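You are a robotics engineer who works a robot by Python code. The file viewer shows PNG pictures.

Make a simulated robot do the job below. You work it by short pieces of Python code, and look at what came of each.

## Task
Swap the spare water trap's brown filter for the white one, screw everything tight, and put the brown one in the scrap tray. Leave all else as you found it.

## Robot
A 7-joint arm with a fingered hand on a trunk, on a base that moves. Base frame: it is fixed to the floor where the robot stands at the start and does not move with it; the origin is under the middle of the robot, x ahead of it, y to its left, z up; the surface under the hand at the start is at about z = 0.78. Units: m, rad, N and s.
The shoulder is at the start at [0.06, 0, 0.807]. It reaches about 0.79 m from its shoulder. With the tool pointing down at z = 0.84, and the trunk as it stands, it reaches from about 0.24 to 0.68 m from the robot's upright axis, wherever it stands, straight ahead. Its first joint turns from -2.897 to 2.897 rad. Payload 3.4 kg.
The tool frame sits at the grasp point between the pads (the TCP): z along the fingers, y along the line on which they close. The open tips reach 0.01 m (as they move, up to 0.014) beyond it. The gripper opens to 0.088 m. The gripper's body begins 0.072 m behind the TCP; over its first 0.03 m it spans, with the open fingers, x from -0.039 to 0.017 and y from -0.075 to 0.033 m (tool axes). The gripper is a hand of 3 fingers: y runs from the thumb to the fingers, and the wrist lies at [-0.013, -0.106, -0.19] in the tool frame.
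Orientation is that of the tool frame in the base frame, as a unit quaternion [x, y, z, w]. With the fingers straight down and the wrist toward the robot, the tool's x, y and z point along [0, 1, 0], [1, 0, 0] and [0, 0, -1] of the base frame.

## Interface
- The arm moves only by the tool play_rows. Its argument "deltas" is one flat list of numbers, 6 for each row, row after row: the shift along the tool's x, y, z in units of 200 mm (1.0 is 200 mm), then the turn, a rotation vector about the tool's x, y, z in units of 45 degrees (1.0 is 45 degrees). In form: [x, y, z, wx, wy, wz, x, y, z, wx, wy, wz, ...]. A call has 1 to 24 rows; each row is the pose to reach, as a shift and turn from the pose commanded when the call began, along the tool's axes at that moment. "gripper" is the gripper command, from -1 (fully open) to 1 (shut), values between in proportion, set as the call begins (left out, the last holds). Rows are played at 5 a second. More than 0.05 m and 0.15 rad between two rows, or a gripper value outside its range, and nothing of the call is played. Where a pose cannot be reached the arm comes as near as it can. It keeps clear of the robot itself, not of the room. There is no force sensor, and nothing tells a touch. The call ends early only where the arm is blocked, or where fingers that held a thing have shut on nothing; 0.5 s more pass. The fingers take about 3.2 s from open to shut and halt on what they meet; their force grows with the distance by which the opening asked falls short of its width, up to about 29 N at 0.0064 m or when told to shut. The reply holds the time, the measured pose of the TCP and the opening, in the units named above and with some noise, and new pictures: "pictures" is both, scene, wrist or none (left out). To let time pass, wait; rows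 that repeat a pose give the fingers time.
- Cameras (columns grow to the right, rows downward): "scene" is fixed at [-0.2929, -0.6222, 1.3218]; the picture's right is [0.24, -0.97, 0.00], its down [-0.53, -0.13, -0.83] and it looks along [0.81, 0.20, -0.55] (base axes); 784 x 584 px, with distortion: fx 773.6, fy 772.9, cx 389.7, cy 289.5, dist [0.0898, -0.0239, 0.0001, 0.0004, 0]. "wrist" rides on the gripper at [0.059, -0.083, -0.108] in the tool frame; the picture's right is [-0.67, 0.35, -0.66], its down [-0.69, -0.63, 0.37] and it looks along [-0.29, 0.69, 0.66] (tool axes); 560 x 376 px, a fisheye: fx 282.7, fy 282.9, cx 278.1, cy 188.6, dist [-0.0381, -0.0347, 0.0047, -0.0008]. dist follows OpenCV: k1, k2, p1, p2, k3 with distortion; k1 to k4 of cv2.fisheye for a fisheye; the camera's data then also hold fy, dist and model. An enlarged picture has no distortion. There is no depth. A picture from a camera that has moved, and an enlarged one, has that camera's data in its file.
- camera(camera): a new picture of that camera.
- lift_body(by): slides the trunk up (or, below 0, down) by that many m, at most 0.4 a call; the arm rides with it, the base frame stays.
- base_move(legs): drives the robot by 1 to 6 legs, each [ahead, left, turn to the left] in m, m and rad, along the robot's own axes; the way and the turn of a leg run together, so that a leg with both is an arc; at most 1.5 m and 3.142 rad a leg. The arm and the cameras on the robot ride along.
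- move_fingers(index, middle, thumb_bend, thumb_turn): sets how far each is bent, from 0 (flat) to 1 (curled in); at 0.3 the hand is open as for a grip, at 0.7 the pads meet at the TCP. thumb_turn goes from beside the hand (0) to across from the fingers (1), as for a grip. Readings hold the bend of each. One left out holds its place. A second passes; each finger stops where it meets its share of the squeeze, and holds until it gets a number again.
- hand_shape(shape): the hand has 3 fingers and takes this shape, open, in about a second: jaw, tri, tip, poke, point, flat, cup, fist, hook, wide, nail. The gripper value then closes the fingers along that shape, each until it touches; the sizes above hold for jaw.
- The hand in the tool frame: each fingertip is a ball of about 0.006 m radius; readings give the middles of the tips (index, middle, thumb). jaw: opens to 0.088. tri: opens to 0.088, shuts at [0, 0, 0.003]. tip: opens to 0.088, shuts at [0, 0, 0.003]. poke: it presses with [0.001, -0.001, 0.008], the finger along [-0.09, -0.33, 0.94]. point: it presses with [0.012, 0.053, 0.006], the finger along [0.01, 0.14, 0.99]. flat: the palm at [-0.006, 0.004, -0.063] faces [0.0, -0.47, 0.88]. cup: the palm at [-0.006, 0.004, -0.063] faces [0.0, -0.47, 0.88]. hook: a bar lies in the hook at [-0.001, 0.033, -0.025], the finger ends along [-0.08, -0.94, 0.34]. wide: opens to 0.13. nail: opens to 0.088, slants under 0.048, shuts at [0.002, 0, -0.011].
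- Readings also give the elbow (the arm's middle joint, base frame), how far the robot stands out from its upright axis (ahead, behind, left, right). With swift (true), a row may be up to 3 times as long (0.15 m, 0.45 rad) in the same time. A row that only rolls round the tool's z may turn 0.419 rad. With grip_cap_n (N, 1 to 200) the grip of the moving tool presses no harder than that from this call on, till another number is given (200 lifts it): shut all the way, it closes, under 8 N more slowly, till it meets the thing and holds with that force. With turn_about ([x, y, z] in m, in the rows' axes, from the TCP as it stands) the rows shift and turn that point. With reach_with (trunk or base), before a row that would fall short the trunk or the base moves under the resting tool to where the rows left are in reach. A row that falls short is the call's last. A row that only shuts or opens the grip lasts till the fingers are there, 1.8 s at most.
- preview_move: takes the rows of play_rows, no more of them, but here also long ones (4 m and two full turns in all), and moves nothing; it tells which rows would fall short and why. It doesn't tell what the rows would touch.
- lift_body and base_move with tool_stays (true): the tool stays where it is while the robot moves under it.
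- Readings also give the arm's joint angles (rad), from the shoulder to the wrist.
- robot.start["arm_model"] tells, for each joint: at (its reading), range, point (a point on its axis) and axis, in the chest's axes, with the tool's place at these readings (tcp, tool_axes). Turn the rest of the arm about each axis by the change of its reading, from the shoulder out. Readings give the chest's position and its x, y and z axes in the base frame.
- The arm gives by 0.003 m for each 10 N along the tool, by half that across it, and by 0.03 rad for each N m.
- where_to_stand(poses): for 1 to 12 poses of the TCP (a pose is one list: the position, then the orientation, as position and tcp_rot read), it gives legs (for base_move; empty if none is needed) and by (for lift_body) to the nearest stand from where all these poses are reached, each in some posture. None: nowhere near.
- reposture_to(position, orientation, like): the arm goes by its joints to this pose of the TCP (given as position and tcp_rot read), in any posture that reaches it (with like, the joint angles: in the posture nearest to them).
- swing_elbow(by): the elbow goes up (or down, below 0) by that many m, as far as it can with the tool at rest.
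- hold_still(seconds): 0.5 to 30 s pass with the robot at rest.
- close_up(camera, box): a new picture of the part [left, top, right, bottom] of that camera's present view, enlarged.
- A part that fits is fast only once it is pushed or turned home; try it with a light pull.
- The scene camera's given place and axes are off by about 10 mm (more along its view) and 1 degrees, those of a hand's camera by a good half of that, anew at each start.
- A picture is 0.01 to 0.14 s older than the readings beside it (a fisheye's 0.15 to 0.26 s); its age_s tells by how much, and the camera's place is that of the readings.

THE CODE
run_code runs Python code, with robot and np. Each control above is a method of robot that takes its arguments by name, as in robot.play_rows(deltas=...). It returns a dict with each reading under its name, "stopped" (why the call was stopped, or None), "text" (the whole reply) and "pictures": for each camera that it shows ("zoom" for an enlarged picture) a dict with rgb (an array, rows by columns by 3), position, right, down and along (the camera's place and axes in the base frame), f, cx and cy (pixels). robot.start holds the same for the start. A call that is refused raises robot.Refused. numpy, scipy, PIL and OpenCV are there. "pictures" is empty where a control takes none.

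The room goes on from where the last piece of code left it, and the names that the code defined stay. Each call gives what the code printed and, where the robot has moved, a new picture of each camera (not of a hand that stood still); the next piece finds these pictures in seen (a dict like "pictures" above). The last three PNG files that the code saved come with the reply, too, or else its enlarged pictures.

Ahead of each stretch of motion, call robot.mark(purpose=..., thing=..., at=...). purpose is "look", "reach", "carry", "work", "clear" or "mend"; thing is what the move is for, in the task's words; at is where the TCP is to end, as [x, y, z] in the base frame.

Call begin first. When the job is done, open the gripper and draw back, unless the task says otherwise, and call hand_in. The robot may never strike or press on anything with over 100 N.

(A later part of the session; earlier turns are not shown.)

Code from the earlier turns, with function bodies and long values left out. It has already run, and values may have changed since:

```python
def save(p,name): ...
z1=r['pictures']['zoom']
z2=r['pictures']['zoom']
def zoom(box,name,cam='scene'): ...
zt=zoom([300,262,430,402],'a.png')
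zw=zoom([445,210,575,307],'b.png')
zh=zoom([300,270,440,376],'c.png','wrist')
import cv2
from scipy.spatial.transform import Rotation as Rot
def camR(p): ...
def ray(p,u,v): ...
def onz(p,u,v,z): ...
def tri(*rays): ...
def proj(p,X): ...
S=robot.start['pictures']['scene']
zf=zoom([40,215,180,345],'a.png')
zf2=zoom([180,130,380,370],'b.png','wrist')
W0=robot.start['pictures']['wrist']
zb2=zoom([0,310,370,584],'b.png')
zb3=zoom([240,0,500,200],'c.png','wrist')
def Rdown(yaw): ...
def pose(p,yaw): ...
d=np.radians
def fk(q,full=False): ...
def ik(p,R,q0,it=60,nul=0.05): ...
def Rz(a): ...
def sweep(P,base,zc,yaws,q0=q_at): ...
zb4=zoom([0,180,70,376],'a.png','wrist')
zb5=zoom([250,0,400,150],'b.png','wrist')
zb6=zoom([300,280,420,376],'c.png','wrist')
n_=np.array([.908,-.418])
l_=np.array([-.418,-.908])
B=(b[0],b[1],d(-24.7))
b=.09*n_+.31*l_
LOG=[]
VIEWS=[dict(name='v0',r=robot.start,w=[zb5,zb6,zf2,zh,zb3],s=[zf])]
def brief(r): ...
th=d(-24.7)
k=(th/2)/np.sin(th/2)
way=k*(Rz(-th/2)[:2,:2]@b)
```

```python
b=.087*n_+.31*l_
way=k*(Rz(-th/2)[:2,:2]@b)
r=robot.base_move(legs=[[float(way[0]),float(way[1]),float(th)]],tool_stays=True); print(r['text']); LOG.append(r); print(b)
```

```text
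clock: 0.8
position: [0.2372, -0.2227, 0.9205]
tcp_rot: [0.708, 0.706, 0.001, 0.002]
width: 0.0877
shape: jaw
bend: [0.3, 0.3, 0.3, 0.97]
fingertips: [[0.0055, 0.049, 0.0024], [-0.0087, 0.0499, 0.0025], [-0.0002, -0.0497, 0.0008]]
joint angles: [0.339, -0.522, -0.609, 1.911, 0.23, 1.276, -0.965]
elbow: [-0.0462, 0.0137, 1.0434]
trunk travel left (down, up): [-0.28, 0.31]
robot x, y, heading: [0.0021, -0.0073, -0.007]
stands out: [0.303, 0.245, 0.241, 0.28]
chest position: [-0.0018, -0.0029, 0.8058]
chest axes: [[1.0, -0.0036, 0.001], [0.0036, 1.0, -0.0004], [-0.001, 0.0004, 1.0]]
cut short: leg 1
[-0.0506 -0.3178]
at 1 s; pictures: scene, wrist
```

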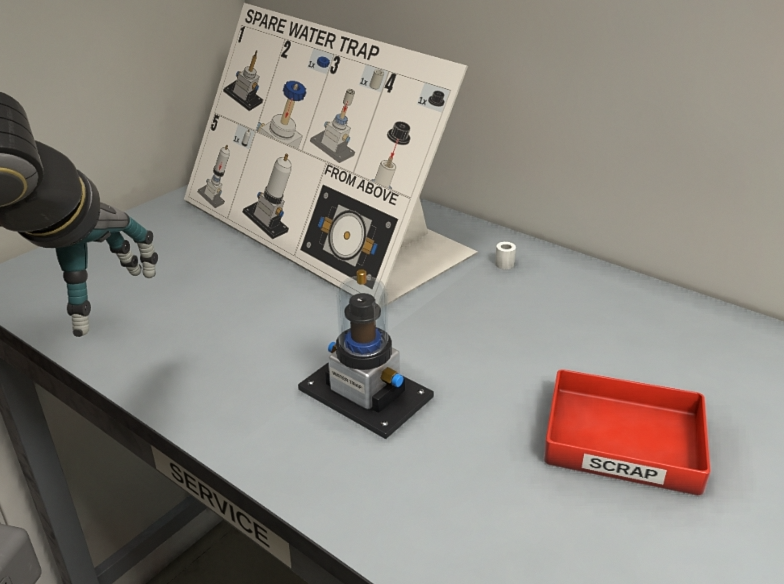

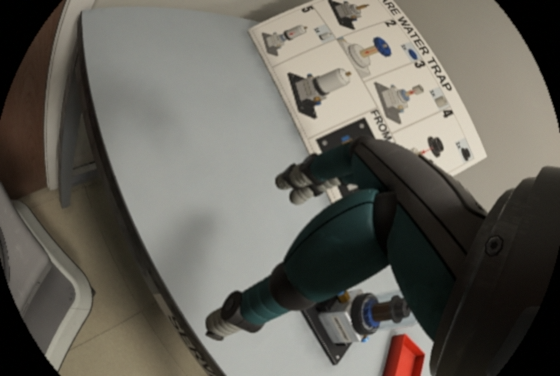

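```python
print({k:v for k,v in r.items() if k not in('pictures','text')})
for t in np.linspace(0,1,11):
    a=th*t; kk=np.sinc(a/2/np.pi); pb=kk*(Rz(a/2)[:2,:2]@way)*t
    f=pb+Rz(a)[:2,:2]@np.array([.30,-.223]); print(round(t,1),pb,pb@n_,f,np.linalg.norm(f-[.315,-.441]))
for c in ['wrist']:
    print({k:(v if k!='rgb' else v.shape) for k,v in seen[c].items()})
r2=robot.camera(camera='wrist');print(r2.keys(),r2['text'],{k:(v if k!='rgb' else v.shape) for k,v in r2['pictures']['wrist'].items()})
```

```text
{'stopped': None, 'clock': 0.8, 'position': [0.2372, -0.2227, 0.9205], 'tcp_rot': [0.708, 0.706, 0.001, 0.002], 'width': 0.0877, 'shape': 'jaw', 'bend': [0.3, 0.3, 0.3, 0.97], 'fingertips': [[0.0055, 0.049, 0.0024], [-0.0087, 0.0499, 0.0025], [-0.0002, -0.0497, 0.0008]], 'joint angles': [0.339, -0.522, -0.609, 1.911, 0.23, 1.276, -0.965], 'elbow': [-0.0462, 0.0137, 1.0434], 'trunk travel left (down, up)': [-0.28, 0.31], 'robot x, y, heading': [0.0021, -0.0073, -0.007], 'stands out': [0.303, 0.245, 0.241, 0.28], 'chest position': [-0.0018, -0.0029, 0.8058], 'chest axes': [[1.0, -0.0036, 0.001], [0.0036, 1.0, -0.0004], [-0.001, 0.0004, 1.0]], 'cut short': 'leg 1'}
0.0 [ 0. -0.] 0.0 [ 0.3   -0.223] 0.21851544567833187
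0.1 [ 0.0012 -0.0324] 0.014612937442034816 [ 0.2913 -0.2681] 0.1744861388606375
0.2 [ 0.0009 -0.0648] 0.027965120286562582 [ 0.2806 -0.3128] 0.1326801495012643
0.3 [-0.0007 -0.0972] 0.040031738140081756 [ 0.2681 -0.3571] 0.09617010718032913
0.4 [-0.0037 -0.1295] 0.05079036938504373 [ 0.2536 -0.4007] 0.0734502584593689
0.5 [-0.0081 -0.1617] 0.06022102284264026 [ 0.2373 -0.4437] 0.0777813331306004
0.6 [-0.0139 -0.1936] 0.06830617491946467 [ 0.2191 -0.4859] 0.10588889640227417
0.7 [-0.021  -0.2252] 0.07503080216902261 [ 0.1991 -0.5273] 0.14447461889904636
0.8 [-0.0296 -0.2565] 0.0803824092075889 [ 0.1774 -0.5678] 0.18711856282603426
0.9 [-0.0394 -0.2874] 0.08435105193253707 [ 0.1539 -0.6073] 0.2315329489034193
1.0 [-0.0506 -0.3178] 0.086929356 [ 0.1288 -0.6458] 0.27680465017637534
{'position': array([ 0.1556, -0.1629,  1.0274]), 'right': array([ 0.3443, -0.6704,  0.6572]), 'down': array([-0.632 , -0.6832, -0.366 ]), 'along': array([ 0.6944, -0.2893, -0.6589]), 'f': 282.7, 'cx': 278.1, 'cy': 188.6, 'fy': 282.9, 'dist': array([-0.0381, -0.0347,  0.0047, -0.0008]), 'model': 'fisheye', 'age_s': 0.189, 'rgb': (376, 560, 3)}
dict_keys(['stopped', 'text', 'taken', 'pictures']) taken {'position': array([ 0.1556, -0.1629,  1.0274]), 'right': array([ 0.3443, -0.6704,  0.6572]), 'down': array([-0.632 , -0.6832, -0.366 ]), 'along': array([ 0.6944, -0.2893, -0.6589]), 'f': 282.7, 'cx': 278.1, 'cy': 188.6, 'fy': 282.9, 'dist': array([-0.0381, -0.0347,  0.0047, -0.0008]), 'model': 'fisheye', 'age_s': 0.189, 'rgb': (376, 560, 3)}
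at 1 s; pictures: none, as the robot has not moved
```

```python
cur=np.array(r['robot x, y, heading']); th2=th-cur[2]
rel=Rz(-cur[2])[:2,:2]@(b-cur[:2]); k2=(th2/2)/np.sin(th2/2); way=k2*(Rz(-th2/2)[:2,:2]@rel)
robot.mark(purpose='reach',thing="the water trap's bowl",at=[0.072,-0.62,0.92])
r=robot.base_move(legs=[[float(way[0]),float(way[1]),float(th2)]]); print(r['text']); LOG.append(r); print(b)
```

```text
clock: 3.7
position: [0.0767, -0.612, 0.9188]
tcp_rot: [0.839, 0.543, 0.0, 0.0]
width: 0.0877
shape: jaw
bend: [0.3, 0.3, 0.3, 0.97]
fingertips: [[0.0055, 0.049, 0.0024], [-0.0087, 0.0499, 0.0025], [-0.0002, -0.0497, 0.0008]]
joint angles: [0.403, -0.501, -0.574, 1.909, 0.269, 1.285, -0.998]
elbow: [-0.0774, -0.2789, 1.0496]
trunk travel left (down, up): [-0.28, 0.31]
robot x, y, heading: [-0.0498, -0.3151, -0.422]
stands out: [0.303, 0.267, 0.266, 0.28]
chest position: [-0.052, -0.3153, 0.8066]
chest axes: [[0.9112, -0.4119, 0.001], [0.4119, 0.9112, -0.0004], [-0.0007, 0.0008, 1.0]]
[-0.0506 -0.3178]
at 4 s; pictures: scene, wrist
```

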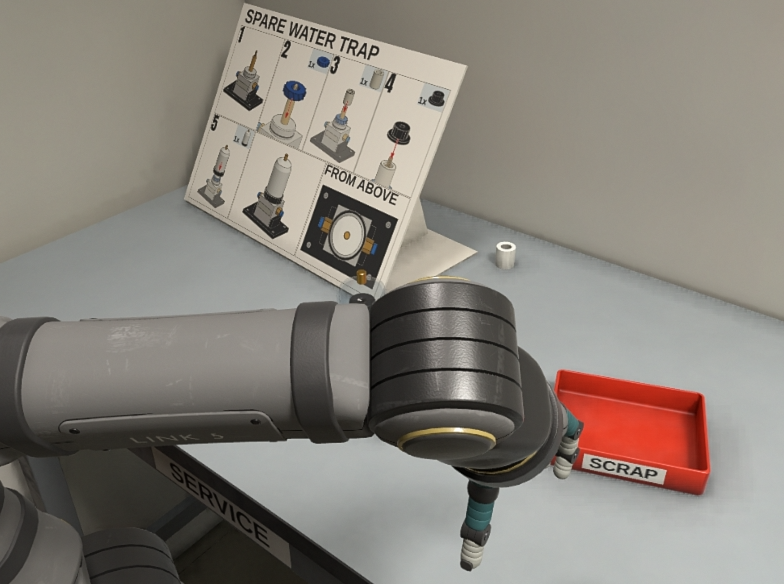

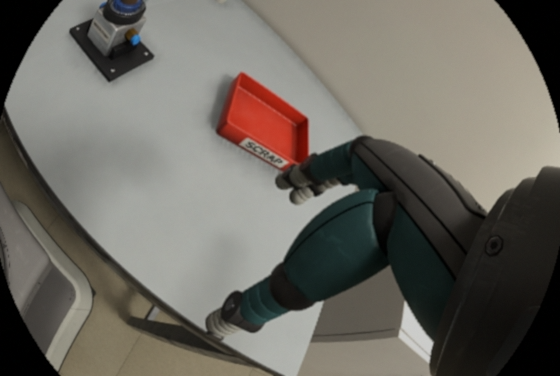

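```python
def PR(r): return np.array(r['position']),Rot.from_quat(r['tcp_rot']).as_matrix()
def tips(r):
    p,R=PR(r); return p+np.array(r['fingertips'])@R.T
w1=zoom([65,0,160,85],'a.png','wrist')
w2=zoom([210,65,330,185],'b.png','wrist')
s1=zoom([440,440,600,584],'c.png')
w3=robot.close_up(camera='wrist',box=[0,100,130,330])['pictures']['zoom']
VIEWS.append(dict(name='v1',r=r,w=[w1,w2,w3],s=[s1]))
print(proj(s1,tips(r)),s1['f'])
p,R=PR(r);print(R.T@(w1['position']-p),R.T@camR(w1))
p,R=PR(robot.start);print(R.T@(W0['position']-p),R.T@camR(W0))
```

```text
[[466.6703  50.8941]
 [541.5115  85.1447]
 [183.0275 424.5509]] 3187.9
[ 0.0593 -0.0836 -0.1086] [[-0.6701 -0.6849 -0.2862]
 [ 0.3459 -0.6293  0.696 ]
 [-0.6568  0.3673  0.6586]]
[ 0.0605 -0.0809 -0.1067] [[-0.6694 -0.6855 -0.2865]
 [ 0.3482 -0.6301  0.6941]
 [-0.6563  0.3649  0.6604]]
at 4 s; pictures: a.png, b.png, c.png
```

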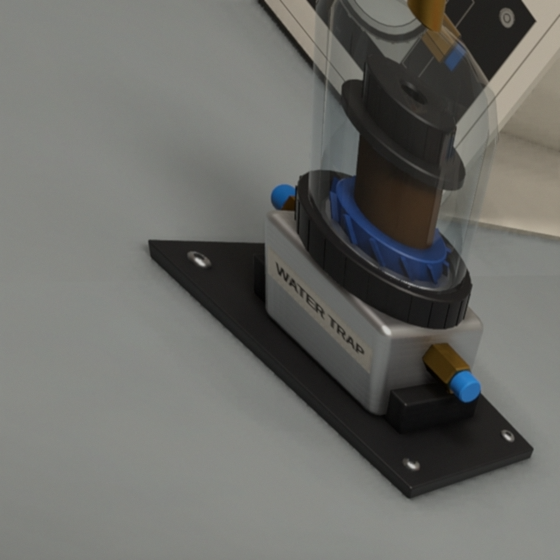

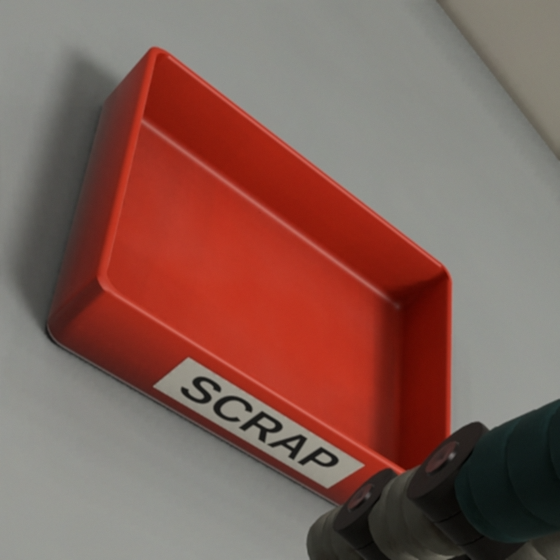

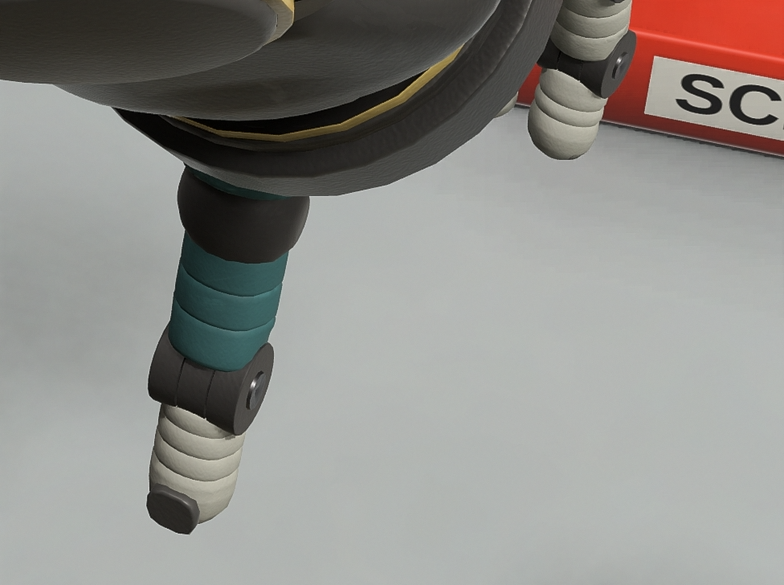

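```python
save(w3,'a.png')
s2=zoom([0,420,300,584],'b.png')
w4=zoom([180,130,380,370],'c.png','wrist')
```

```text
at 4 s; pictures: a.png, b.png, c.png
```

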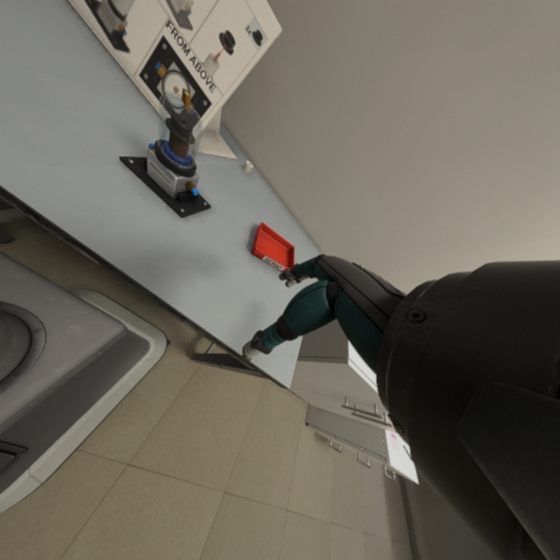

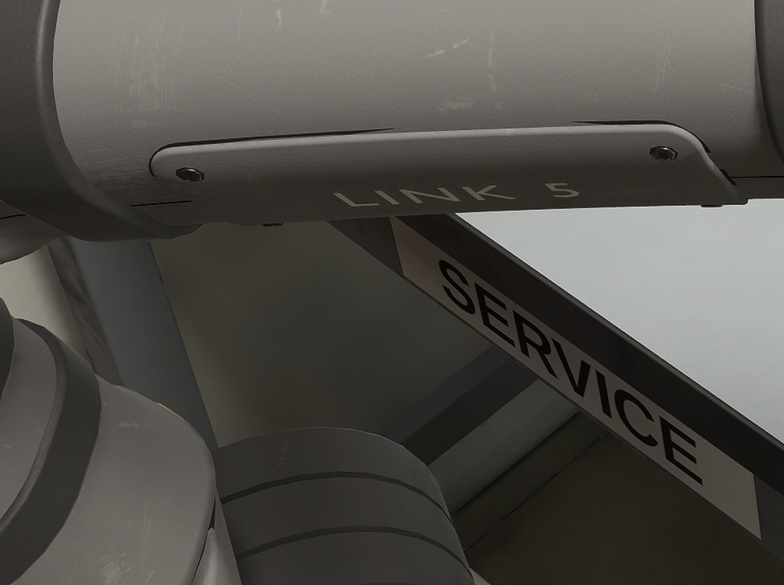

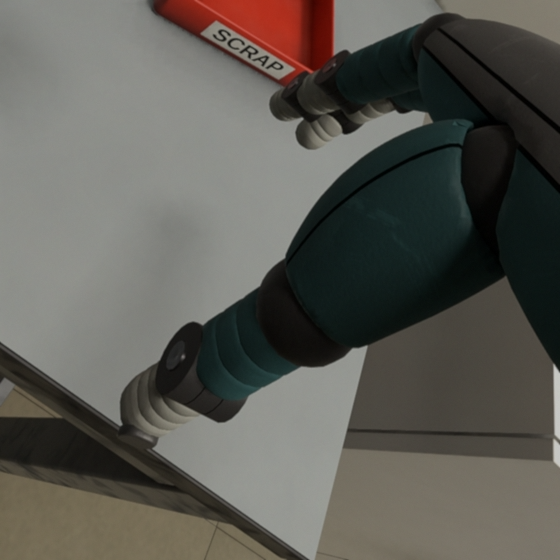

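```python
from scipy.optimize import least_squares
def is_scene(p): return np.linalg.norm(np.array(p['position'])-S['position'])<1e-3
CAL=np.zeros(12)
def cal(p,c=None):
    c=CAL if c is None else c
    e=c[:6] if is_scene(p) else c[6:12]
    R=camR(p); q=dict(p); q['position']=np.array(p['position'])+R@e[:3]
    R2=R@cv2.Rodrigues(e[3:6])[0]; q['right'],q['down'],q['along']=R2.T; return q
OBS=[('sFL',z2,224,391),('sFL',w1,198,259),('sFR',z2,451,517),('sFR',w1,412,464),('sFR',zb6,153,340),('sBR',z2,563,419),('sBR',w1,508,435),
('nut',zt,381,158),('nut',w1,414,93),('nut',zb6,404,157),('cFL',z2,186,401),('cFL',w1,149,240),('cFR',z2,456,553),('cFR',w1,411,485),('cFR',zb6,150,379),('cBR',z2,604,421),('cBR',w1,533,447),
('capR',zt,533,497),('capR',w1,467,388),('TR',z1,657,125),('TR',zb3,274,486),('TR',w3,282,29),('TL',z1,224,8),('TL',zb3,158,274),('BL',z1,105,386),('BL',zb3,12,364)]
t0=tips(robot.start); t1=tips(LOG[1])
KN=[(t0[0],zf,497,247,.001),(t0[1],zf,559,255,.001),(t0[2],zf,262,508,.0015),(t0[0],zf2,285,105,.001),(t0[1],zf2,311,134,.001),(t0[2],zf2,143,415,.002),(t1[1],s1,563,124,.002),(t1[2],s1,190,484,.002)]
def angres(p,u,v,X):
    o,dd=ray(p,u,v); e=X-o; return e-dd*(e@dd)
def BA(verbose=True):
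    global CAL,LM
    names=sorted({o[0] for o in OBS}); X0=[tri(*[ray(cal(p),u,v) for n,p,u,v in OBS if n==m])[0] for m in names]
    # camera-frame rays
    def pre(p,u,v):
        R=camR(p);return (0 if is_scene(p) else 6,np.array(p['position']),R,R.T@ray(p,u,v)[1])
    O=[(names.index(n),pre(p,u,v),(.002 if n in('TR','TL','BL') else .0007)) for n,p,u,v in OBS]; K=[(X,pre(p,u,v),s) for X,p,u,v,s in KN]
    def f(x):
        dR={0:cv2.Rodrigues(x[3:6])[0],6:cv2.Rodrigues(x[9:12])[0]}; out=[]
        def e(X,c):
            i,o,R,dc=c; oo=o+R@x[i:i+3]; dd=R@dR[i]@dc; v=X-oo; return v-dd*(v@dd)
        for j,c,s in O: out.append(e(x[12+3*j:15+3*j],c)/s)
        for X,c,s in K: out.append(e(X,c)/s)
        out.append(x[:12]/np.array([.01,.01,.015,.017,.017,.017,.006,.006,.008,.01,.01,.01]))
        return np.concatenate(out)
    s=least_squares(f,np.r_[CAL,np.ravel(X0)],x_scale=.01); CAL=s.x[:12]; LM={n:s.x[12+3*j:15+3*j] for j,n in enumerate(names)}
    sd=np.sqrt(np.diag(np.linalg.inv(s.jac.T@s.jac)))
    print(CAL,'\n',sd[:12]); print(np.linalg.norm(s.fun[:-12].reshape(-1,3),axis=1).round(1))
    for j,n in enumerate(names): print(n,LM[n],sd[12+3*j:15+3*j])
BA()
ztab=LM['cFR'][2]-.006
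for p,uv in [(S,(0,326)),(S,(365,583)),(w4,(0,342)),(w4,(305,557)),(w3,(0,186))]:
    P=onz(cal(p),*uv,ztab);print(P,P[:2]@n_)
print(tri(ray(cal(zb2),50,460),ray(cal(zb4),245,108)))
for uv in [(128,32),(200,80),(243,103)]: print(onz(cal(zb4),*uv,.635))
print(np.array(r['chest position'][:2])@n_)
```

```text
[ 0.0036 -0.0031  0.0117  0.0038 -0.0067  0.0059  0.0058 -0.0008 -0.0029 -0.0026  0.0074 -0.0009] 
 [0.0041 0.004  0.003  0.0059 0.0058 0.0039 0.0012 0.0011 0.0016 0.0054 0.0056 0.0016]
[0.5 0.5 0.6 0.7 0.2 0.5 0.5 0.3 0.  0.3 0.4 0.4 1.4 1.  0.6 0.2 0.2 0.2 0.2 0.6 0.6 0.4 0.1 0.1 0.2 0.2 0.4 0.4 0.3 0.5 0.5 1.1 0.4 0.4]
BL [ 0.6648 -0.0579  0.7944] [0.0106 0.0041 0.0061]
TL [ 0.792  -0.1324  1.0488] [0.0082 0.0025 0.0037]
TR [ 0.5859 -0.4894  1.0478] [0.004  0.0018 0.0028]
cBR [ 0.3265 -0.5113  0.788 ] [0.0092 0.0014 0.0079]
cFL [ 0.2997 -0.3719  0.7911] [0.0099 0.0047 0.0089]
cFR [ 0.254  -0.4784  0.7885] [0.002  0.001  0.0018]
capR [ 0.3016 -0.4798  0.8163] [0.0122 0.0026 0.0101]
nut [ 0.3125 -0.4412  0.9008] [0.0017 0.0009 0.0014]
sBR [ 0.3156 -0.4995  0.795 ] [0.0102 0.0017 0.0088]
sFL [ 0.3092 -0.3818  0.7889] [0.0118 0.0053 0.0104]
sFR [ 0.2651 -0.4741  0.791 ] [0.002  0.001  0.0017]
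[0.3302 0.0062 0.7825] 0.2972430671520419
[ 0.094  -0.5026  0.7825] 0.2954375879970122
[ 0.0538 -0.5961  0.7825] 0.2980557000743883
[-0.0272 -0.7714  0.7825] 0.2977897220674336
[ 0.1695 -0.344   0.7825] 0.2976592154779346
(array([ 0.1691, -0.1043,  0.6518]), [np.float64(0.002979233332709), np.float64(0.0029792333327089905)])
[0.1772 0.0046 0.635 ]
[ 0.1733 -0.06    0.635 ]
[ 0.1744 -0.099   0.635 ]
0.0845794
at 4 s; pictures: none, as the robot has not moved
```

```python
AXY=LM['nut'][:2].copy()
def onaxis(p,u,v,xy=None):
    xy=AXY if xy is None else xy
    o,dd=ray(cal(p),u,v); t=((xy-o[:2])@dd[:2])/(dd[:2]@dd[:2]); return o+t*dd
for n,uv in dict(nubtop=(376,42),nubbot=(377,83),shoulder=(381,138),ringtop=(388,337),ringbot=(389,379),nuttop=(381,158),fltop=(382,201),flbot=(382,213),filtbot=(385,309)).items(): print(n,onaxis(zt,*uv))
robot.mark(purpose='reach',thing="the water trap's bowl",at=[0.077,-0.612,1.05])
r=robot.lift_body(by=0.13); brief(r); LOG.append(r)
```

```text
nubtop [ 0.3124 -0.441   0.9327]
nubbot [ 0.3124 -0.4409  0.9217]
shoulder [ 0.3126 -0.4414  0.9066]
ringtop [ 0.3126 -0.4415  0.8494]
ringbot [ 0.3126 -0.4414  0.8366]
nuttop [ 0.3125 -0.4412  0.9011]
fltop [ 0.3125 -0.4411  0.889 ]
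flbot [ 0.3125 -0.441   0.8856]
filtbot [ 0.3124 -0.441   0.8577]
{'stopped': None, 'clock': 5.8, 'position': [0.0757, -0.6118, 1.0496], 'tcp_rot': [0.839, 0.543, 0.0, 0.0], 'width': 0.0877, 'bend': [0.3, 0.3, 0.3, 0.97], 'fingertips': [[0.0055, 0.049, 0.0024], [-0.0087, 0.0499, 0.0025], [-0.0002, -0.0497, 0.0008]], 'joint angles': [0.405, -0.499, -0.576, 1.911, 0.271, 1.283, -1.002], 'elbow': [-0.0772, -0.2751, 1.1792], 'chest position': [-0.0515, -0.3138, 0.9371], 'robot x, y, heading': [-0.0497, -0.315, -0.422]}
at 6 s; pictures: scene, wrist
```

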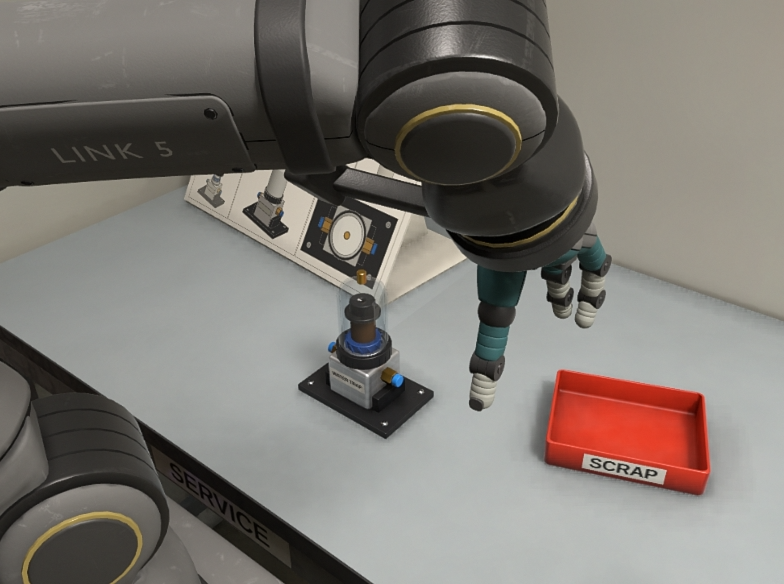

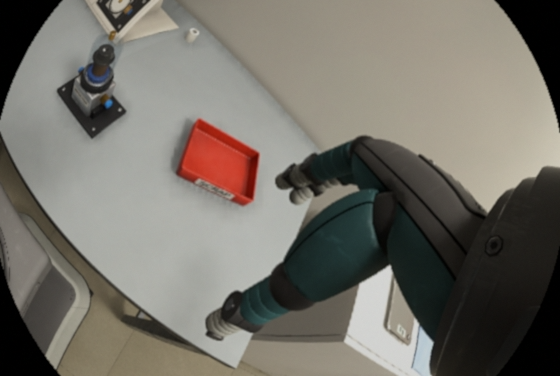

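```python
w5=zoom([55,25,135,140],'a.png','wrist')
s3=zoom([450,285,630,420],'b.png')
w6=zoom([160,10,220,60],'c.png','wrist')
print(proj(cal(s3),tips(r)),s3['f'])
p,R=PR(r);print(R.T@(w5['position']-p),R.T@camR(w5))
print({n:proj(cal(w5),X)[0].round(1) for n,X in LM.items()})
```

```text
[[491.814  107.3739]
 [586.6505 140.5903]
 [146.6671 480.5736]] 3359.2
[ 0.0598 -0.0831 -0.1078] [[-0.6709 -0.6841 -0.2861]
 [ 0.3462 -0.6302  0.695 ]
 [-0.6558  0.3673  0.6596]]
{'BL': array([-223.9, -495.1]), 'TL': array([   72.3, -1206.5]), 'TR': array([ 768.9, -146.6]), 'cBR': array([523.9, 473.9]), 'cFL': array([186.5, 350.6]), 'cFR': array([408.5, 533.2]), 'capR': array([457.5, 444.3]), 'nut': array([400.7, 259.5]), 'sBR': array([498.7, 469.1]), 'sFL': array([226.9, 355.4]), 'sFR': array([409. , 511.8])}
at 6 s; pictures: a.png, b.png, c.png
```

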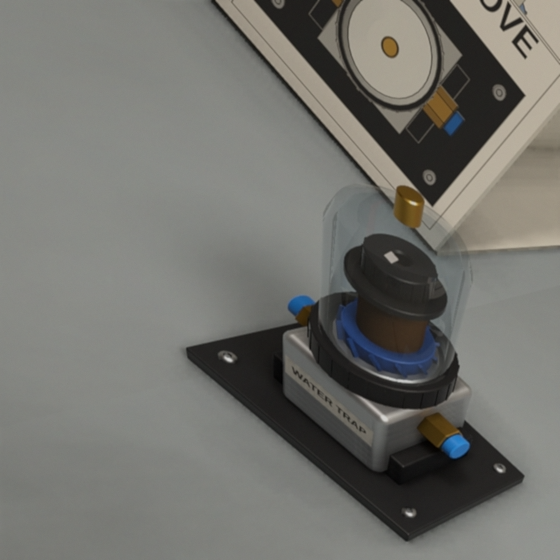

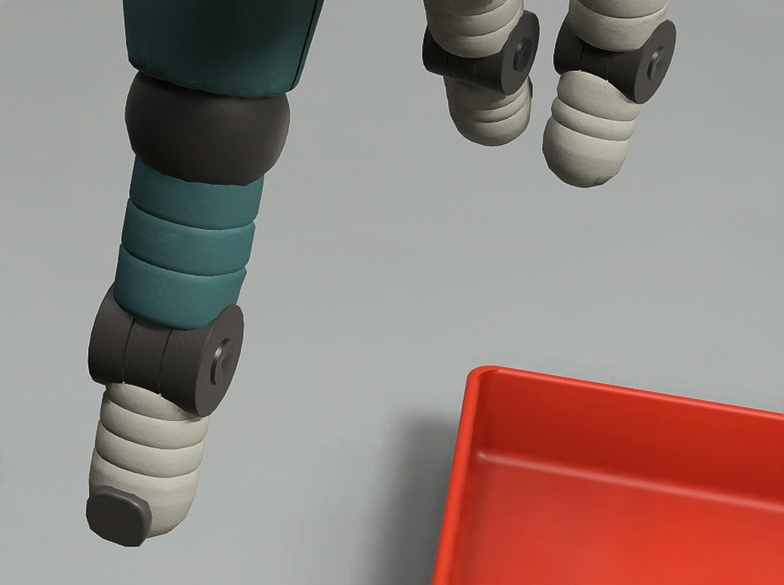

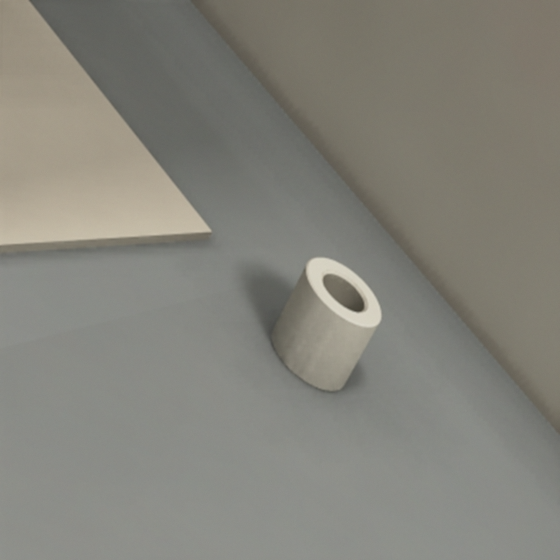

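```python
OBS+=[('sFL',w5,227,356.5),('sFR',w5,409,512),('sBR',w5,500,467),('nut',w5,401,259),('cFL',w5,187,348),('cFR',w5,409,535),('cBR',w5,524,475),('capR',w5,457,446),
('white',w6,343,292),('white',zw,370,220),('foot',w6,211,232),('foot',zw,199.5,250.5)]
t2=tips(r); KN+=[(t2[0],s3,489,105,.001),(t2[1],s3,585,145,.001),(t2[2],s3,141,487,.0015)]
BA()
CMD=[np.array(r['position']),Rdown(d(-24.2))]
def yawof(R): return np.degrees(np.arctan2(R[1,1],R[0,1]))
def todeltas(poses):
    p0,R0=CMD; out=[]
    for p,R in poses: out+=list(R0.T@(p-p0)/.2)+list(Rot.from_matrix(R0.T@R).as_rotvec()/(np.pi/4))
    return [float(x) for x in out]
def path(wps,step=.04,astep=.14,start=None):
    p0,R0=CMD if start is None else start; out=[]
    for w in wps:
        p=np.array(w[0],float); R=w[1] if isinstance(w[1],np.ndarray) else Rdown(d(w[1])); st=w[2] if len(w)>2 else step
        rv=Rot.from_matrix(R0.T@R).as_rotvec(); n=max(1,int(np.ceil(max(np.linalg.norm(p-p0)/st,np.linalg.norm(rv)/astep)-1e-9)))
        out+=[(p0+(p-p0)*i/n,R0@Rot.from_rotvec(rv*i/n).as_matrix()) for i in range(1,n+1)]; p0,R0=p,R
    return out
def play(poses,**kw):
    global r
    r=robot.play_rows(deltas=todeltas(poses),**kw); CMD[:]=[poses[-1][0].copy(),poses[-1][1].copy()]; r['cmd']=(CMD[0].copy(),CMD[1].copy()); LOG.append(r)
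    p,R=PR(r)
    extra={k:v for k,v in r.items() if k not in robot.start and k!='cmd'}
    print('t',r['clock'],'stop',r['stopped'],extra,'p',p,'yaw %.1f'%yawof(R),'err mm',((p-CMD[0])*1e3).round(1),'rot deg',np.degrees(Rot.from_matrix(R@CMD[1].T).as_rotvec()).round(2),'w',r['width'],r['bend'],'\n  tips',r['fingertips'],'q',r['joint angles'],'zc',r['chest position'][2])
    return r
def prev(poses): print(robot.preview_move(deltas=todeltas(poses))['text'])
AXY=LM['nut'][:2].copy()
A=lambda z:np.r_[AXY,z]
prev(path([(A(.965),-110),(A(.888),-110),(A(.888),-20),(A(.888),70),(A(.97),70)],step=.1,astep=.35))
```

```text
[ 0.0033 -0.0038  0.0107  0.0028 -0.0059  0.0061  0.0059 -0.0012 -0.0028 -0.0043  0.0069 -0.0009] 
 [0.0021 0.002  0.002  0.0033 0.0032 0.0028 0.0007 0.0009 0.0014 0.0043 0.0023 0.001 ]
[0.5 0.5 0.6 0.6 0.1 0.6 0.5 0.4 0.1 0.4 0.6 0.5 1.1 1.4 0.7 0.4 0.4 0.4 0.2 0.7 0.6 0.4 0.2 0.2 0.1 0.1 0.1 0.2 0.4 0.2 0.1 0.9 0.2 0.3 0.  0.  0.3
 0.3 0.4 0.4 0.3 0.6 0.4 1.1 0.4 0.4 0.5 0.4 0.6]
BL [ 0.665  -0.0583  0.7939] [0.0093 0.0037 0.0049]
TL [ 0.793  -0.1327  1.0482] [0.0071 0.0024 0.0024]
TR [ 0.5865 -0.49    1.0474] [0.0035 0.0016 0.0018]
cBR [ 0.3243 -0.5118  0.7895] [0.0036 0.0008 0.0031]
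cFL [ 0.3037 -0.3702  0.7874] [0.0032 0.0016 0.0031]
cFR [ 0.2536 -0.4788  0.7884] [0.0019 0.0007 0.0016]
capR [ 0.2982 -0.4807  0.8188] [0.0033 0.0009 0.0029]
foot [ 0.6141 -0.5129  0.7927] [0.017  0.0017 0.0101]
nut [ 0.3126 -0.4415  0.9007] [0.0016 0.0007 0.0012]
sBR [ 0.32   -0.4993  0.7911] [0.0036 0.0009 0.0031]
sFL [ 0.3075 -0.3828  0.7902] [0.0033 0.0015 0.0031]
sFR [ 0.2649 -0.4744  0.7909] [0.0019 0.0007 0.0016]
white [ 0.5967 -0.5511  0.8153] [0.0139 0.0013 0.008 ]
every row is in reach
fingertips at the last pose, as now bent (base frame): [[0.327, -0.395, 0.968], [0.34, -0.399, 0.967], [0.297, -0.49, 0.969]]
at 6 s; pictures: scene, wrist
```

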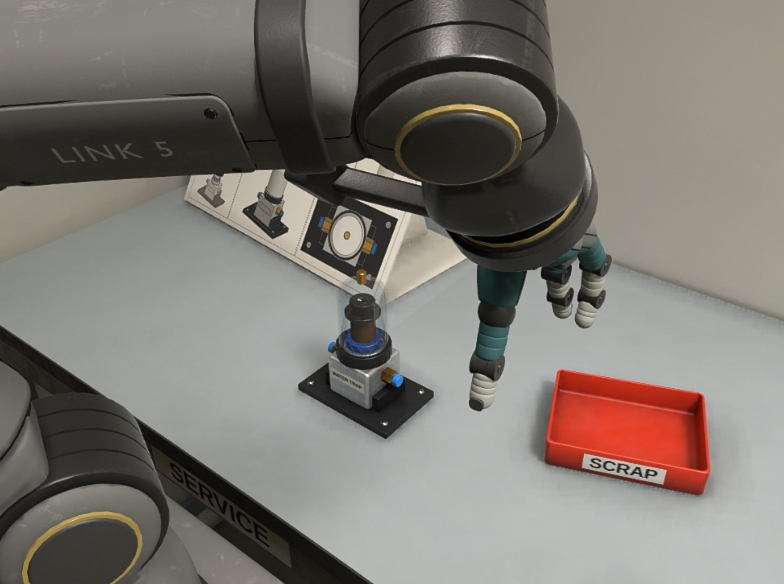

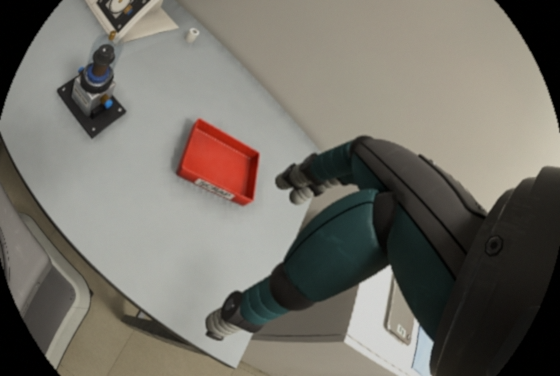

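```python
robot.mark(purpose='reach',thing="the water trap's bowl",at=list(map(float,A(.888))))
play(path([(A(.96),-110)],step=.028))
w7=zoom([160,170,330,350],'a.png','wrist')
s4=zoom([290,200,450,320],'b.png')
print(proj(cal(s4),tips(r)),s4['f'])
p,R=PR(r);print(R.T@(w7['position']-p),R.T@camR(w7))
print({n:proj(cal(w7),X)[0].round(1) for n,X in LM.items()}, proj(cal(w7),A(.9327)))
```

```text
t 10.3 stop None {"joints allow a turn about the tool's z of": [1.047, -0.524]} p [ 0.3158 -0.4406  0.9595] yaw -109.8 err mm [ 3.2  0.9 -0.5] rot deg [-0.15 -0.21  0.19] w 0.0877 [0.3, 0.3, 0.3, 0.97] 
  tips [[0.0055, 0.049, 0.0024], [-0.0087, 0.0499, 0.0025], [-0.0002, -0.0497, 0.0008]] q [1.538, -1.168, 1.133, 1.864, 0.483, 1.497, 1.016] zc 0.9352
[[578.2509 292.8709]
 [540.2789 328.4993]
 [141.439  157.2623]] 3771.6
[ 0.0588 -0.0848 -0.1082] [[-0.6701 -0.6851 -0.2855]
 [ 0.3467 -0.629   0.6958]
 [-0.6563  0.3673  0.659 ]]
{'BL': array([ 2616.4, -1313.1]), 'TL': array([1127.5,  -47.1]), 'TR': array([6187.2, 6365.2]), 'cBR': array([102.4, 115. ]), 'cFL': array([ 20.5, 523.9]), 'cFR': array([229.1, 241.5]), 'capR': array([170.7, 188.2]), 'foot': array([-1214.9,  -424.4]), 'nut': array([222. , 233.8]), 'sBR': array([104.2, 144.6]), 'sFL': array([ 26.3, 477.4]), 'sFR': array([207.3, 242.8]), 'white': array([-927. , -520.6])} [[289.1237 207.4578]]
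at 10 s; pictures: scene, wrist, a.png, b.png
```

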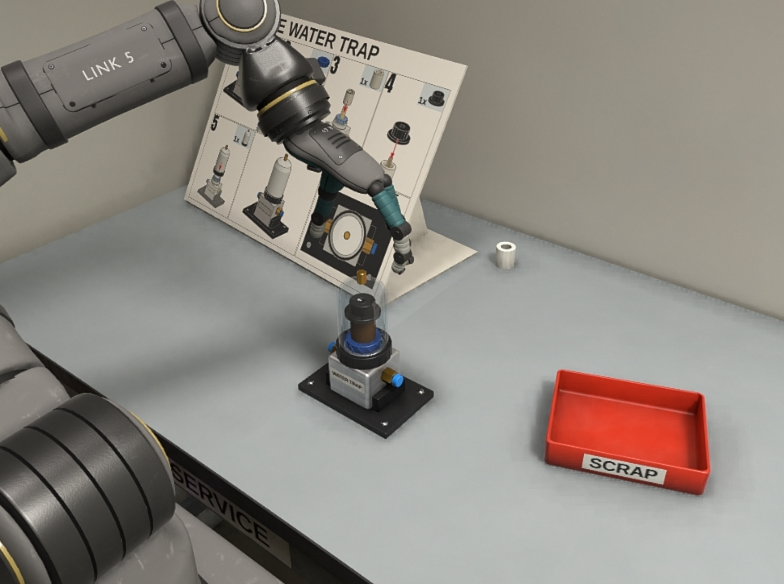

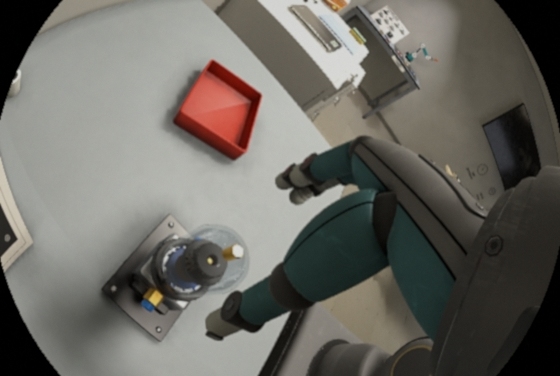

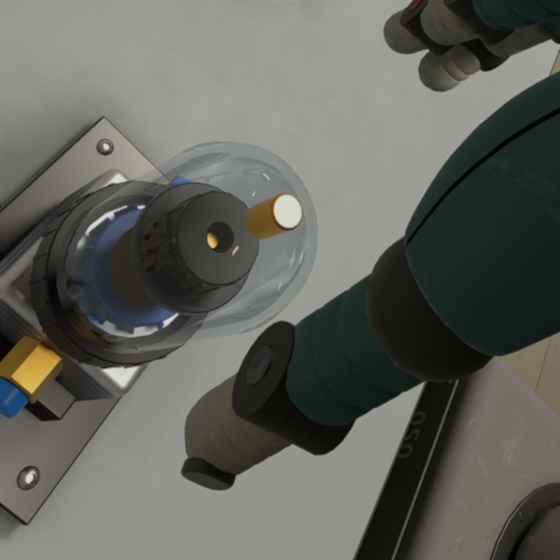

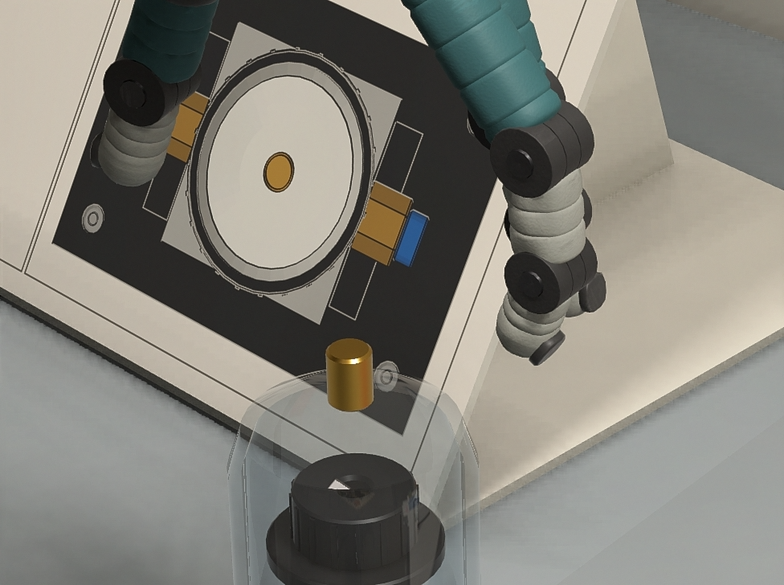

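```python
C0=np.array([.0592,-.083,-.108]); RC=np.array([[-0.6701,-0.6849,-0.2861],[0.3467,-0.6296,0.6952],[-0.6563,0.3667,0.6594]]); u_,s_,v_=np.linalg.svd(RC); RC=u_@v_
def tcpc(w):
    R=camR(w)@RC.T; return np.array(w['position'])-R@C0,R
def tipsc(w,rr):
    p,R=tcpc(w); return p+np.array(rr['fingertips'])@R.T
OBS+=[('cBR',w7,104,117),('sBR',w7,105,147),('sFL',w7,28,478),('nut',w7,220,237),('cFL',w7,24,524),('nub',w7,287,212),('nub',s4,349,350),('nut',s4,353,485)]
def kn(t0,t1,t2,t3): return [(t0[0],zf,497,247,.001),(t0[1],zf,559,255,.001),(t0[2],zf,262,508,.0015),(t0[0],zf2,285,105,.001),(t0[1],zf2,311,134,.001),(t0[2],zf2,143,415,.002),(t1[1],s1,563,124,.002),(t1[2],s1,190,484,.002),(t2[0],s3,489,105,.001),(t2[1],s3,585,145,.001),(t2[2],s3,141,487,.0015),(t3[1],s4,526,329,.001),(t3[2],s4,131,155,.001)]
KN=kn(tips(robot.start),tips(LOG[1]),tips(LOG[2]),tips(LOG[3]));BA()
KN=kn(tipsc(W0,robot.start),tipsc(w1,LOG[1]),tipsc(w5,LOG[2]),tipsc(w7,LOG[3]));BA()
def fkw(rr):
    p,R=fk(np.array(rr['joint angles'])); Rc=np.array(rr['chest axes']).T; return np.array(rr['chest position'])+Rc@p
for w,rr in [(W0,robot.start),(w1,LOG[1]),(w5,LOG[2]),(w7,LOG[3]),(seen['wrist'],LOG[3])]: print(tcpc(w)[0],rr['position'],fkw(rr))
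prev(path([(A(.888),-110),(A(.888),-20),(A(.888),70),(A(.97),70)],step=.1,astep=.2))
```

```text
[ 0.0044 -0.0044  0.0116  0.0017 -0.007   0.0081  0.0057 -0.0019 -0.0022 -0.0057  0.0061 -0.0014] 
 [0.0017 0.0018 0.0016 0.0027 0.0025 0.0023 0.0007 0.0007 0.0007 0.0024 0.002  0.0009]
[0.5 0.5 0.5 0.5 0.2 0.3 0.5 0.4 0.3 0.4 0.7 0.4 1.2 1.5 0.8 0.7 0.4 0.5 0.2 0.5 0.5 0.3 0.2 0.2 0.  0.  0.1 0.3 0.5 0.1 0.3 1.  0.  0.4 0.1 0.1 0.3
 0.3 0.4 0.5 0.1 0.3 0.1 0.3 0.3 0.6 0.9 0.9 0.2 1.  0.7 1.1 0.4 0.2 0.5 0.7 0.3 2.3 1.6]
BL [ 0.6662 -0.0578  0.7927] [0.0087 0.0035 0.0047]
TL [ 0.7957 -0.1324  1.047 ] [0.0069 0.0021 0.0022]
TR [ 0.5877 -0.4902  1.0464] [0.0032 0.0014 0.0016]
cBR [ 0.3239 -0.5117  0.7896] [0.0006 0.0005 0.0011]
cFL [ 0.3031 -0.3706  0.788 ] [0.0006 0.0006 0.001 ]
cFR [ 0.2539 -0.4787  0.7879] [0.0009 0.0005 0.0011]
capR [ 0.2985 -0.4806  0.8184] [0.0029 0.0007 0.0027]
foot [ 0.6151 -0.5127  0.7911] [0.0135 0.0012 0.0086]
nub [ 0.3131 -0.4412  0.9322] [0.0008 0.0006 0.0008]
nut [ 0.3132 -0.4413  0.9002] [0.0005 0.0004 0.0007]
sBR [ 0.3198 -0.4991  0.791 ] [0.0006 0.0005 0.0011]
sFL [ 0.3073 -0.3831  0.7904] [0.0006 0.0006 0.001 ]
sFR [ 0.2652 -0.4743  0.7904] [0.0009 0.0005 0.001 ]
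white [ 0.5979 -0.5511  0.8136] [0.0111 0.0009 0.0069]
[ 0.0029 -0.0044  0.0118  0.0018 -0.0052  0.0072  0.0051 -0.0027 -0.0023 -0.0068  0.0076 -0.0015] 
 [0.0017 0.0018 0.0016 0.0027 0.0025 0.0023 0.0007 0.0007 0.0007 0.0024 0.002  0.0009]
[0.5 0.5 0.5 0.4 0.1 0.5 0.5 0.2 0.4 0.4 0.7 0.4 1.2 1.6 0.5 0.5 0.5 0.5 0.3 0.6 0.3 0.3 0.1 0.1 0.  0.  0.1 0.1 0.5 0.1 0.3 0.9 0.  0.2 0.1 0.1 0.1
 0.1 0.1 0.2 0.3 0.3 0.3 0.2 0.2 0.7 0.8 0.9 0.2 0.7 0.9 1.4 0.3 0.3 0.7 0.5 0.3 1.2 0.3]
BL [ 0.6678 -0.0576  0.7918] [0.0087 0.0035 0.0047]
TL [ 0.7961 -0.1323  1.0468] [0.0069 0.0021 0.0022]
TR [ 0.5879 -0.49    1.0465] [0.0032 0.0014 0.0016]
cBR [ 0.3241 -0.5118  0.7897] [0.0006 0.0005 0.0011]
cFL [ 0.3034 -0.3707  0.7878] [0.0006 0.0006 0.001 ]
cFR [ 0.254  -0.4786  0.788 ] [0.0009 0.0005 0.0011]
capR [ 0.2987 -0.4805  0.8184] [0.0029 0.0007 0.0027]
foot [ 0.6127 -0.5133  0.7927] [0.0134 0.0012 0.0085]
nub [ 0.3135 -0.4412  0.9322] [0.0008 0.0006 0.0008]
nut [ 0.3134 -0.4413  0.9002] [0.0005 0.0004 0.0007]
sBR [ 0.32   -0.4992  0.791 ] [0.0006 0.0005 0.0011]
sFL [ 0.3076 -0.3832  0.7903] [0.0006 0.0006 0.001 ]
sFR [ 0.2654 -0.4742  0.7905] [0.0009 0.0005 0.001 ]
white [ 0.5962 -0.5514  0.8148] [0.011  0.0008 0.0069]
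[ 0.2389 -0.2219  0.9191] [0.237, -0.2231, 0.9205] [ 0.2378 -0.2228  0.9188]
[ 0.0763 -0.6117  0.9195] [0.0767, -0.612, 0.9188] [ 0.0771 -0.6138  0.9203]
[ 0.0758 -0.6112  1.0494] [0.0757, -0.6118, 1.0496] [ 0.0772 -0.6129  1.0497]
[ 0.3161 -0.4389  0.9597] [0.3158, -0.4406, 0.9595] [ 0.3156 -0.4401  0.9585]
[ 0.3161 -0.4389  0.9597] [0.3158, -0.4406, 0.9595] [ 0.3156 -0.4401  0.9585]
every row is in reach
fingertips at the last pose, as now bent (base frame): [[0.327, -0.395, 0.968], [0.34, -0.399, 0.967], [0.297, -0.49, 0.969]]
at 10 s; pictures: scene, wrist
```

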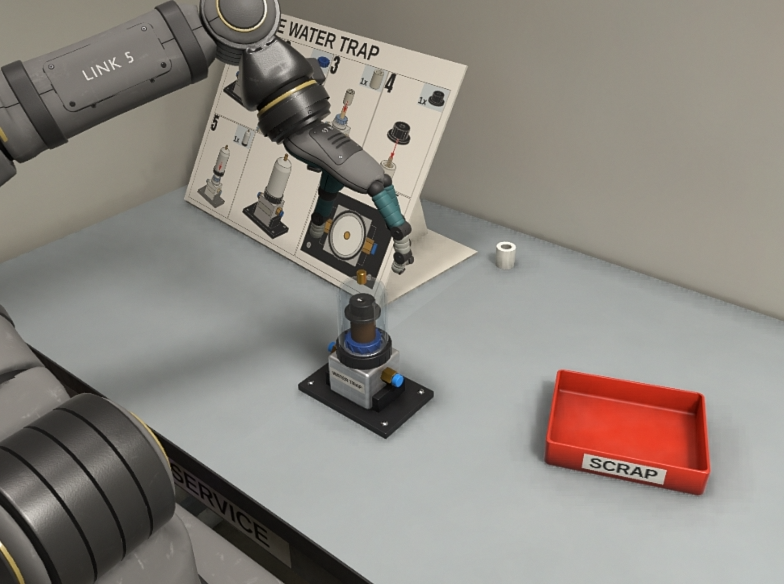

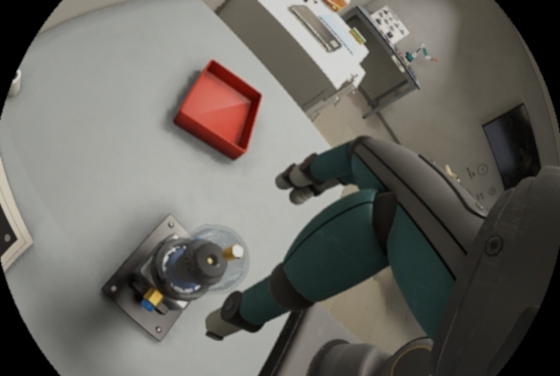

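```python
import re,json
def getcmd(n=14):
    rng=np.random.default_rng(1); D=[];Y=[]; ft=np.array(LOG[-1]['fingertips'])
    for i in range(n):
        s=rng.uniform(-1,1,3)*[.06,.06,.02]+[0,0,-.02]
        t=robot.preview_move(deltas=[float(x) for x in s/.2]+[0,0,0])['text']
        m=re.search(r'base frame\): (\[\[.*\]\])',t)
        if m and 'every row' in t: Y+=json.loads(m.group(1)); D+=list(ft+s)
    D=np.array(D);Y=np.array(Y); R=Rot.align_vectors(Y-Y.mean(0),D-D.mean(0))[0].as_matrix(); p=Y.mean(0)-R@D.mean(0)
    print('cmd',p,yawof(R),R[:,2],'rms',np.std(D@R.T+p-Y),len(D)); return p,R
pc,Rc=getcmd()
print(tcpc(w7)[0],yawof(tcpc(w7)[1]),tcpc(w7)[1][:,2]); print(LOG[-1]['text'])
```

```text
cmd [ 0.3142 -0.4428  0.9598] -110.20454007511155 [-0.0008 -0.0004 -1.    ] rms 0.00037313988448732207 42
[ 0.3161 -0.4389  0.9597] -109.77953837219665 [ 0.0036 -0.0033 -1.    ]
clock: 10.3
position: [0.3158, -0.4406, 0.9595]
tcp_rot: [0.985, -0.172, 0.002, 0.001]
width: 0.0877
shape: jaw
bend: [0.3, 0.3, 0.3, 0.97]
fingertips: [[0.0055, 0.049, 0.0024], [-0.0087, 0.0499, 0.0025], [-0.0002, -0.0497, 0.0008]]
joint angles: [1.538, -1.168, 1.133, 1.864, 0.483, 1.497, 1.016]
elbow: [0.1219, -0.1363, 1.051]
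joints allow a turn about the tool's z of: [1.047, -0.524]
trunk travel left (down, up): [-0.41, 0.18]
robot x, y, heading: [-0.0497, -0.3149, -0.422]
stands out: [0.454, 0.267, 0.308, 0.277]
chest position: [-0.0518, -0.313, 0.9352]
chest axes: [[0.9114, -0.4116, 0.0005], [0.4116, 0.9114, -0.001], [0.0, 0.0011, 1.0]]
at 10 s; pictures: scene, wrist
```

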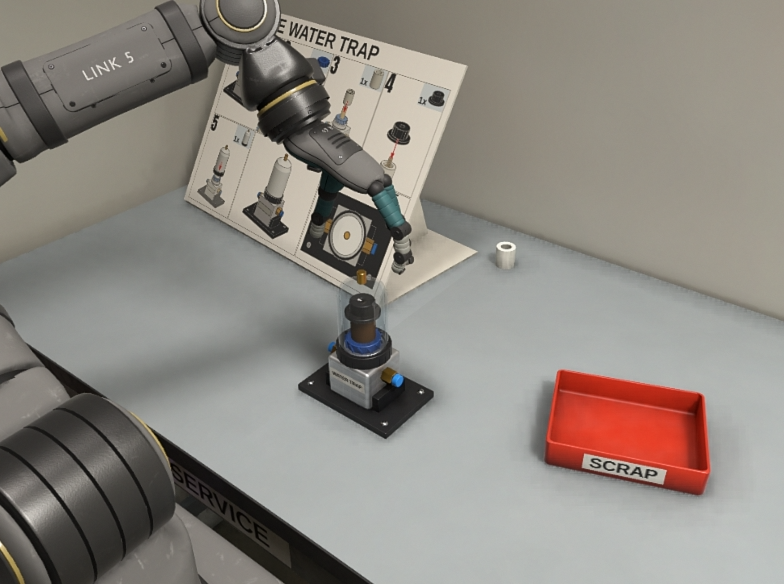

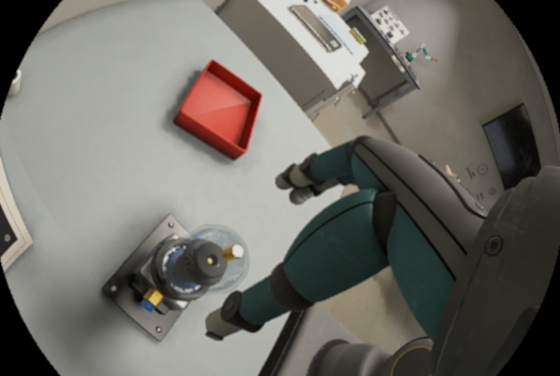

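```python
CMD[:]=[pc,Rc]; AXY=np.array([.3134,-.4413])
def G(w): return float(np.clip(1-2*w/.088,-1,1))
_play=play
def play(poses,**kw):
    kw.setdefault('pictures','wrist'); rr=_play(poses,**kw)
    p,R=tcpc(rr['pictures']['wrist']); rr['true']=(p,R)
    print('  cam-tcp',p,'off mm',((p-CMD[0])*1e3).round(1),'rot',np.degrees(Rot.from_matrix(R@CMD[1].T).as_rotvec()).round(2),'axis in tool mm',(R.T@(np.r_[AXY,p[2]]-p)*1e3).round(1)); return rr
OFF=np.array([.0019,.0039,0])
tgt=A(.888)+Rdown(d(-110))[:,0]*.001-OFF
play(path([(tgt+[0,0,.04],-110),(tgt,-110,.02)]),gripper=G(.072))
s5=zoom([290,240,450,380],'b.png');w8=zoom([150,150,340,340],'a.png','wrist')
print(tcpc(w8)[0],proj(cal(s5),tipsc(w8,r)))
```

```text
t 11.4 stop None {"joints allow a turn about the tool's z of": [1.92, -0.524]} p [ 0.3124 -0.4451  0.8894] yaw -109.8 err mm [-0.   0.4  1.4] rot deg [-0.13 -0.09  0.19] w 0.0663 [0.45, 0.4, 0.41, 0.99] 
  tips [[0.0053, 0.0314, 0.0049], [-0.0083, 0.0387, 0.0037], [0.0008, -0.0329, 0.0039]] q [1.484, -1.185, 1.288, 2.033, 0.534, 1.316, 1.105] zc 0.936
  cam-tcp [ 0.3124 -0.4435  0.8891] off mm [-0.   2.   1.1] rot [-0.18 -0.21  0.32] axis in tool mm [ 0.2 -2.5 -0. ]
[ 0.3124 -0.4435  0.8891] [[494.4205 342.3923]
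 [488.0687 377.9649]
 [259.3189 262.664 ]]
at 11 s; pictures: scene, wrist, b.png, a.png
```

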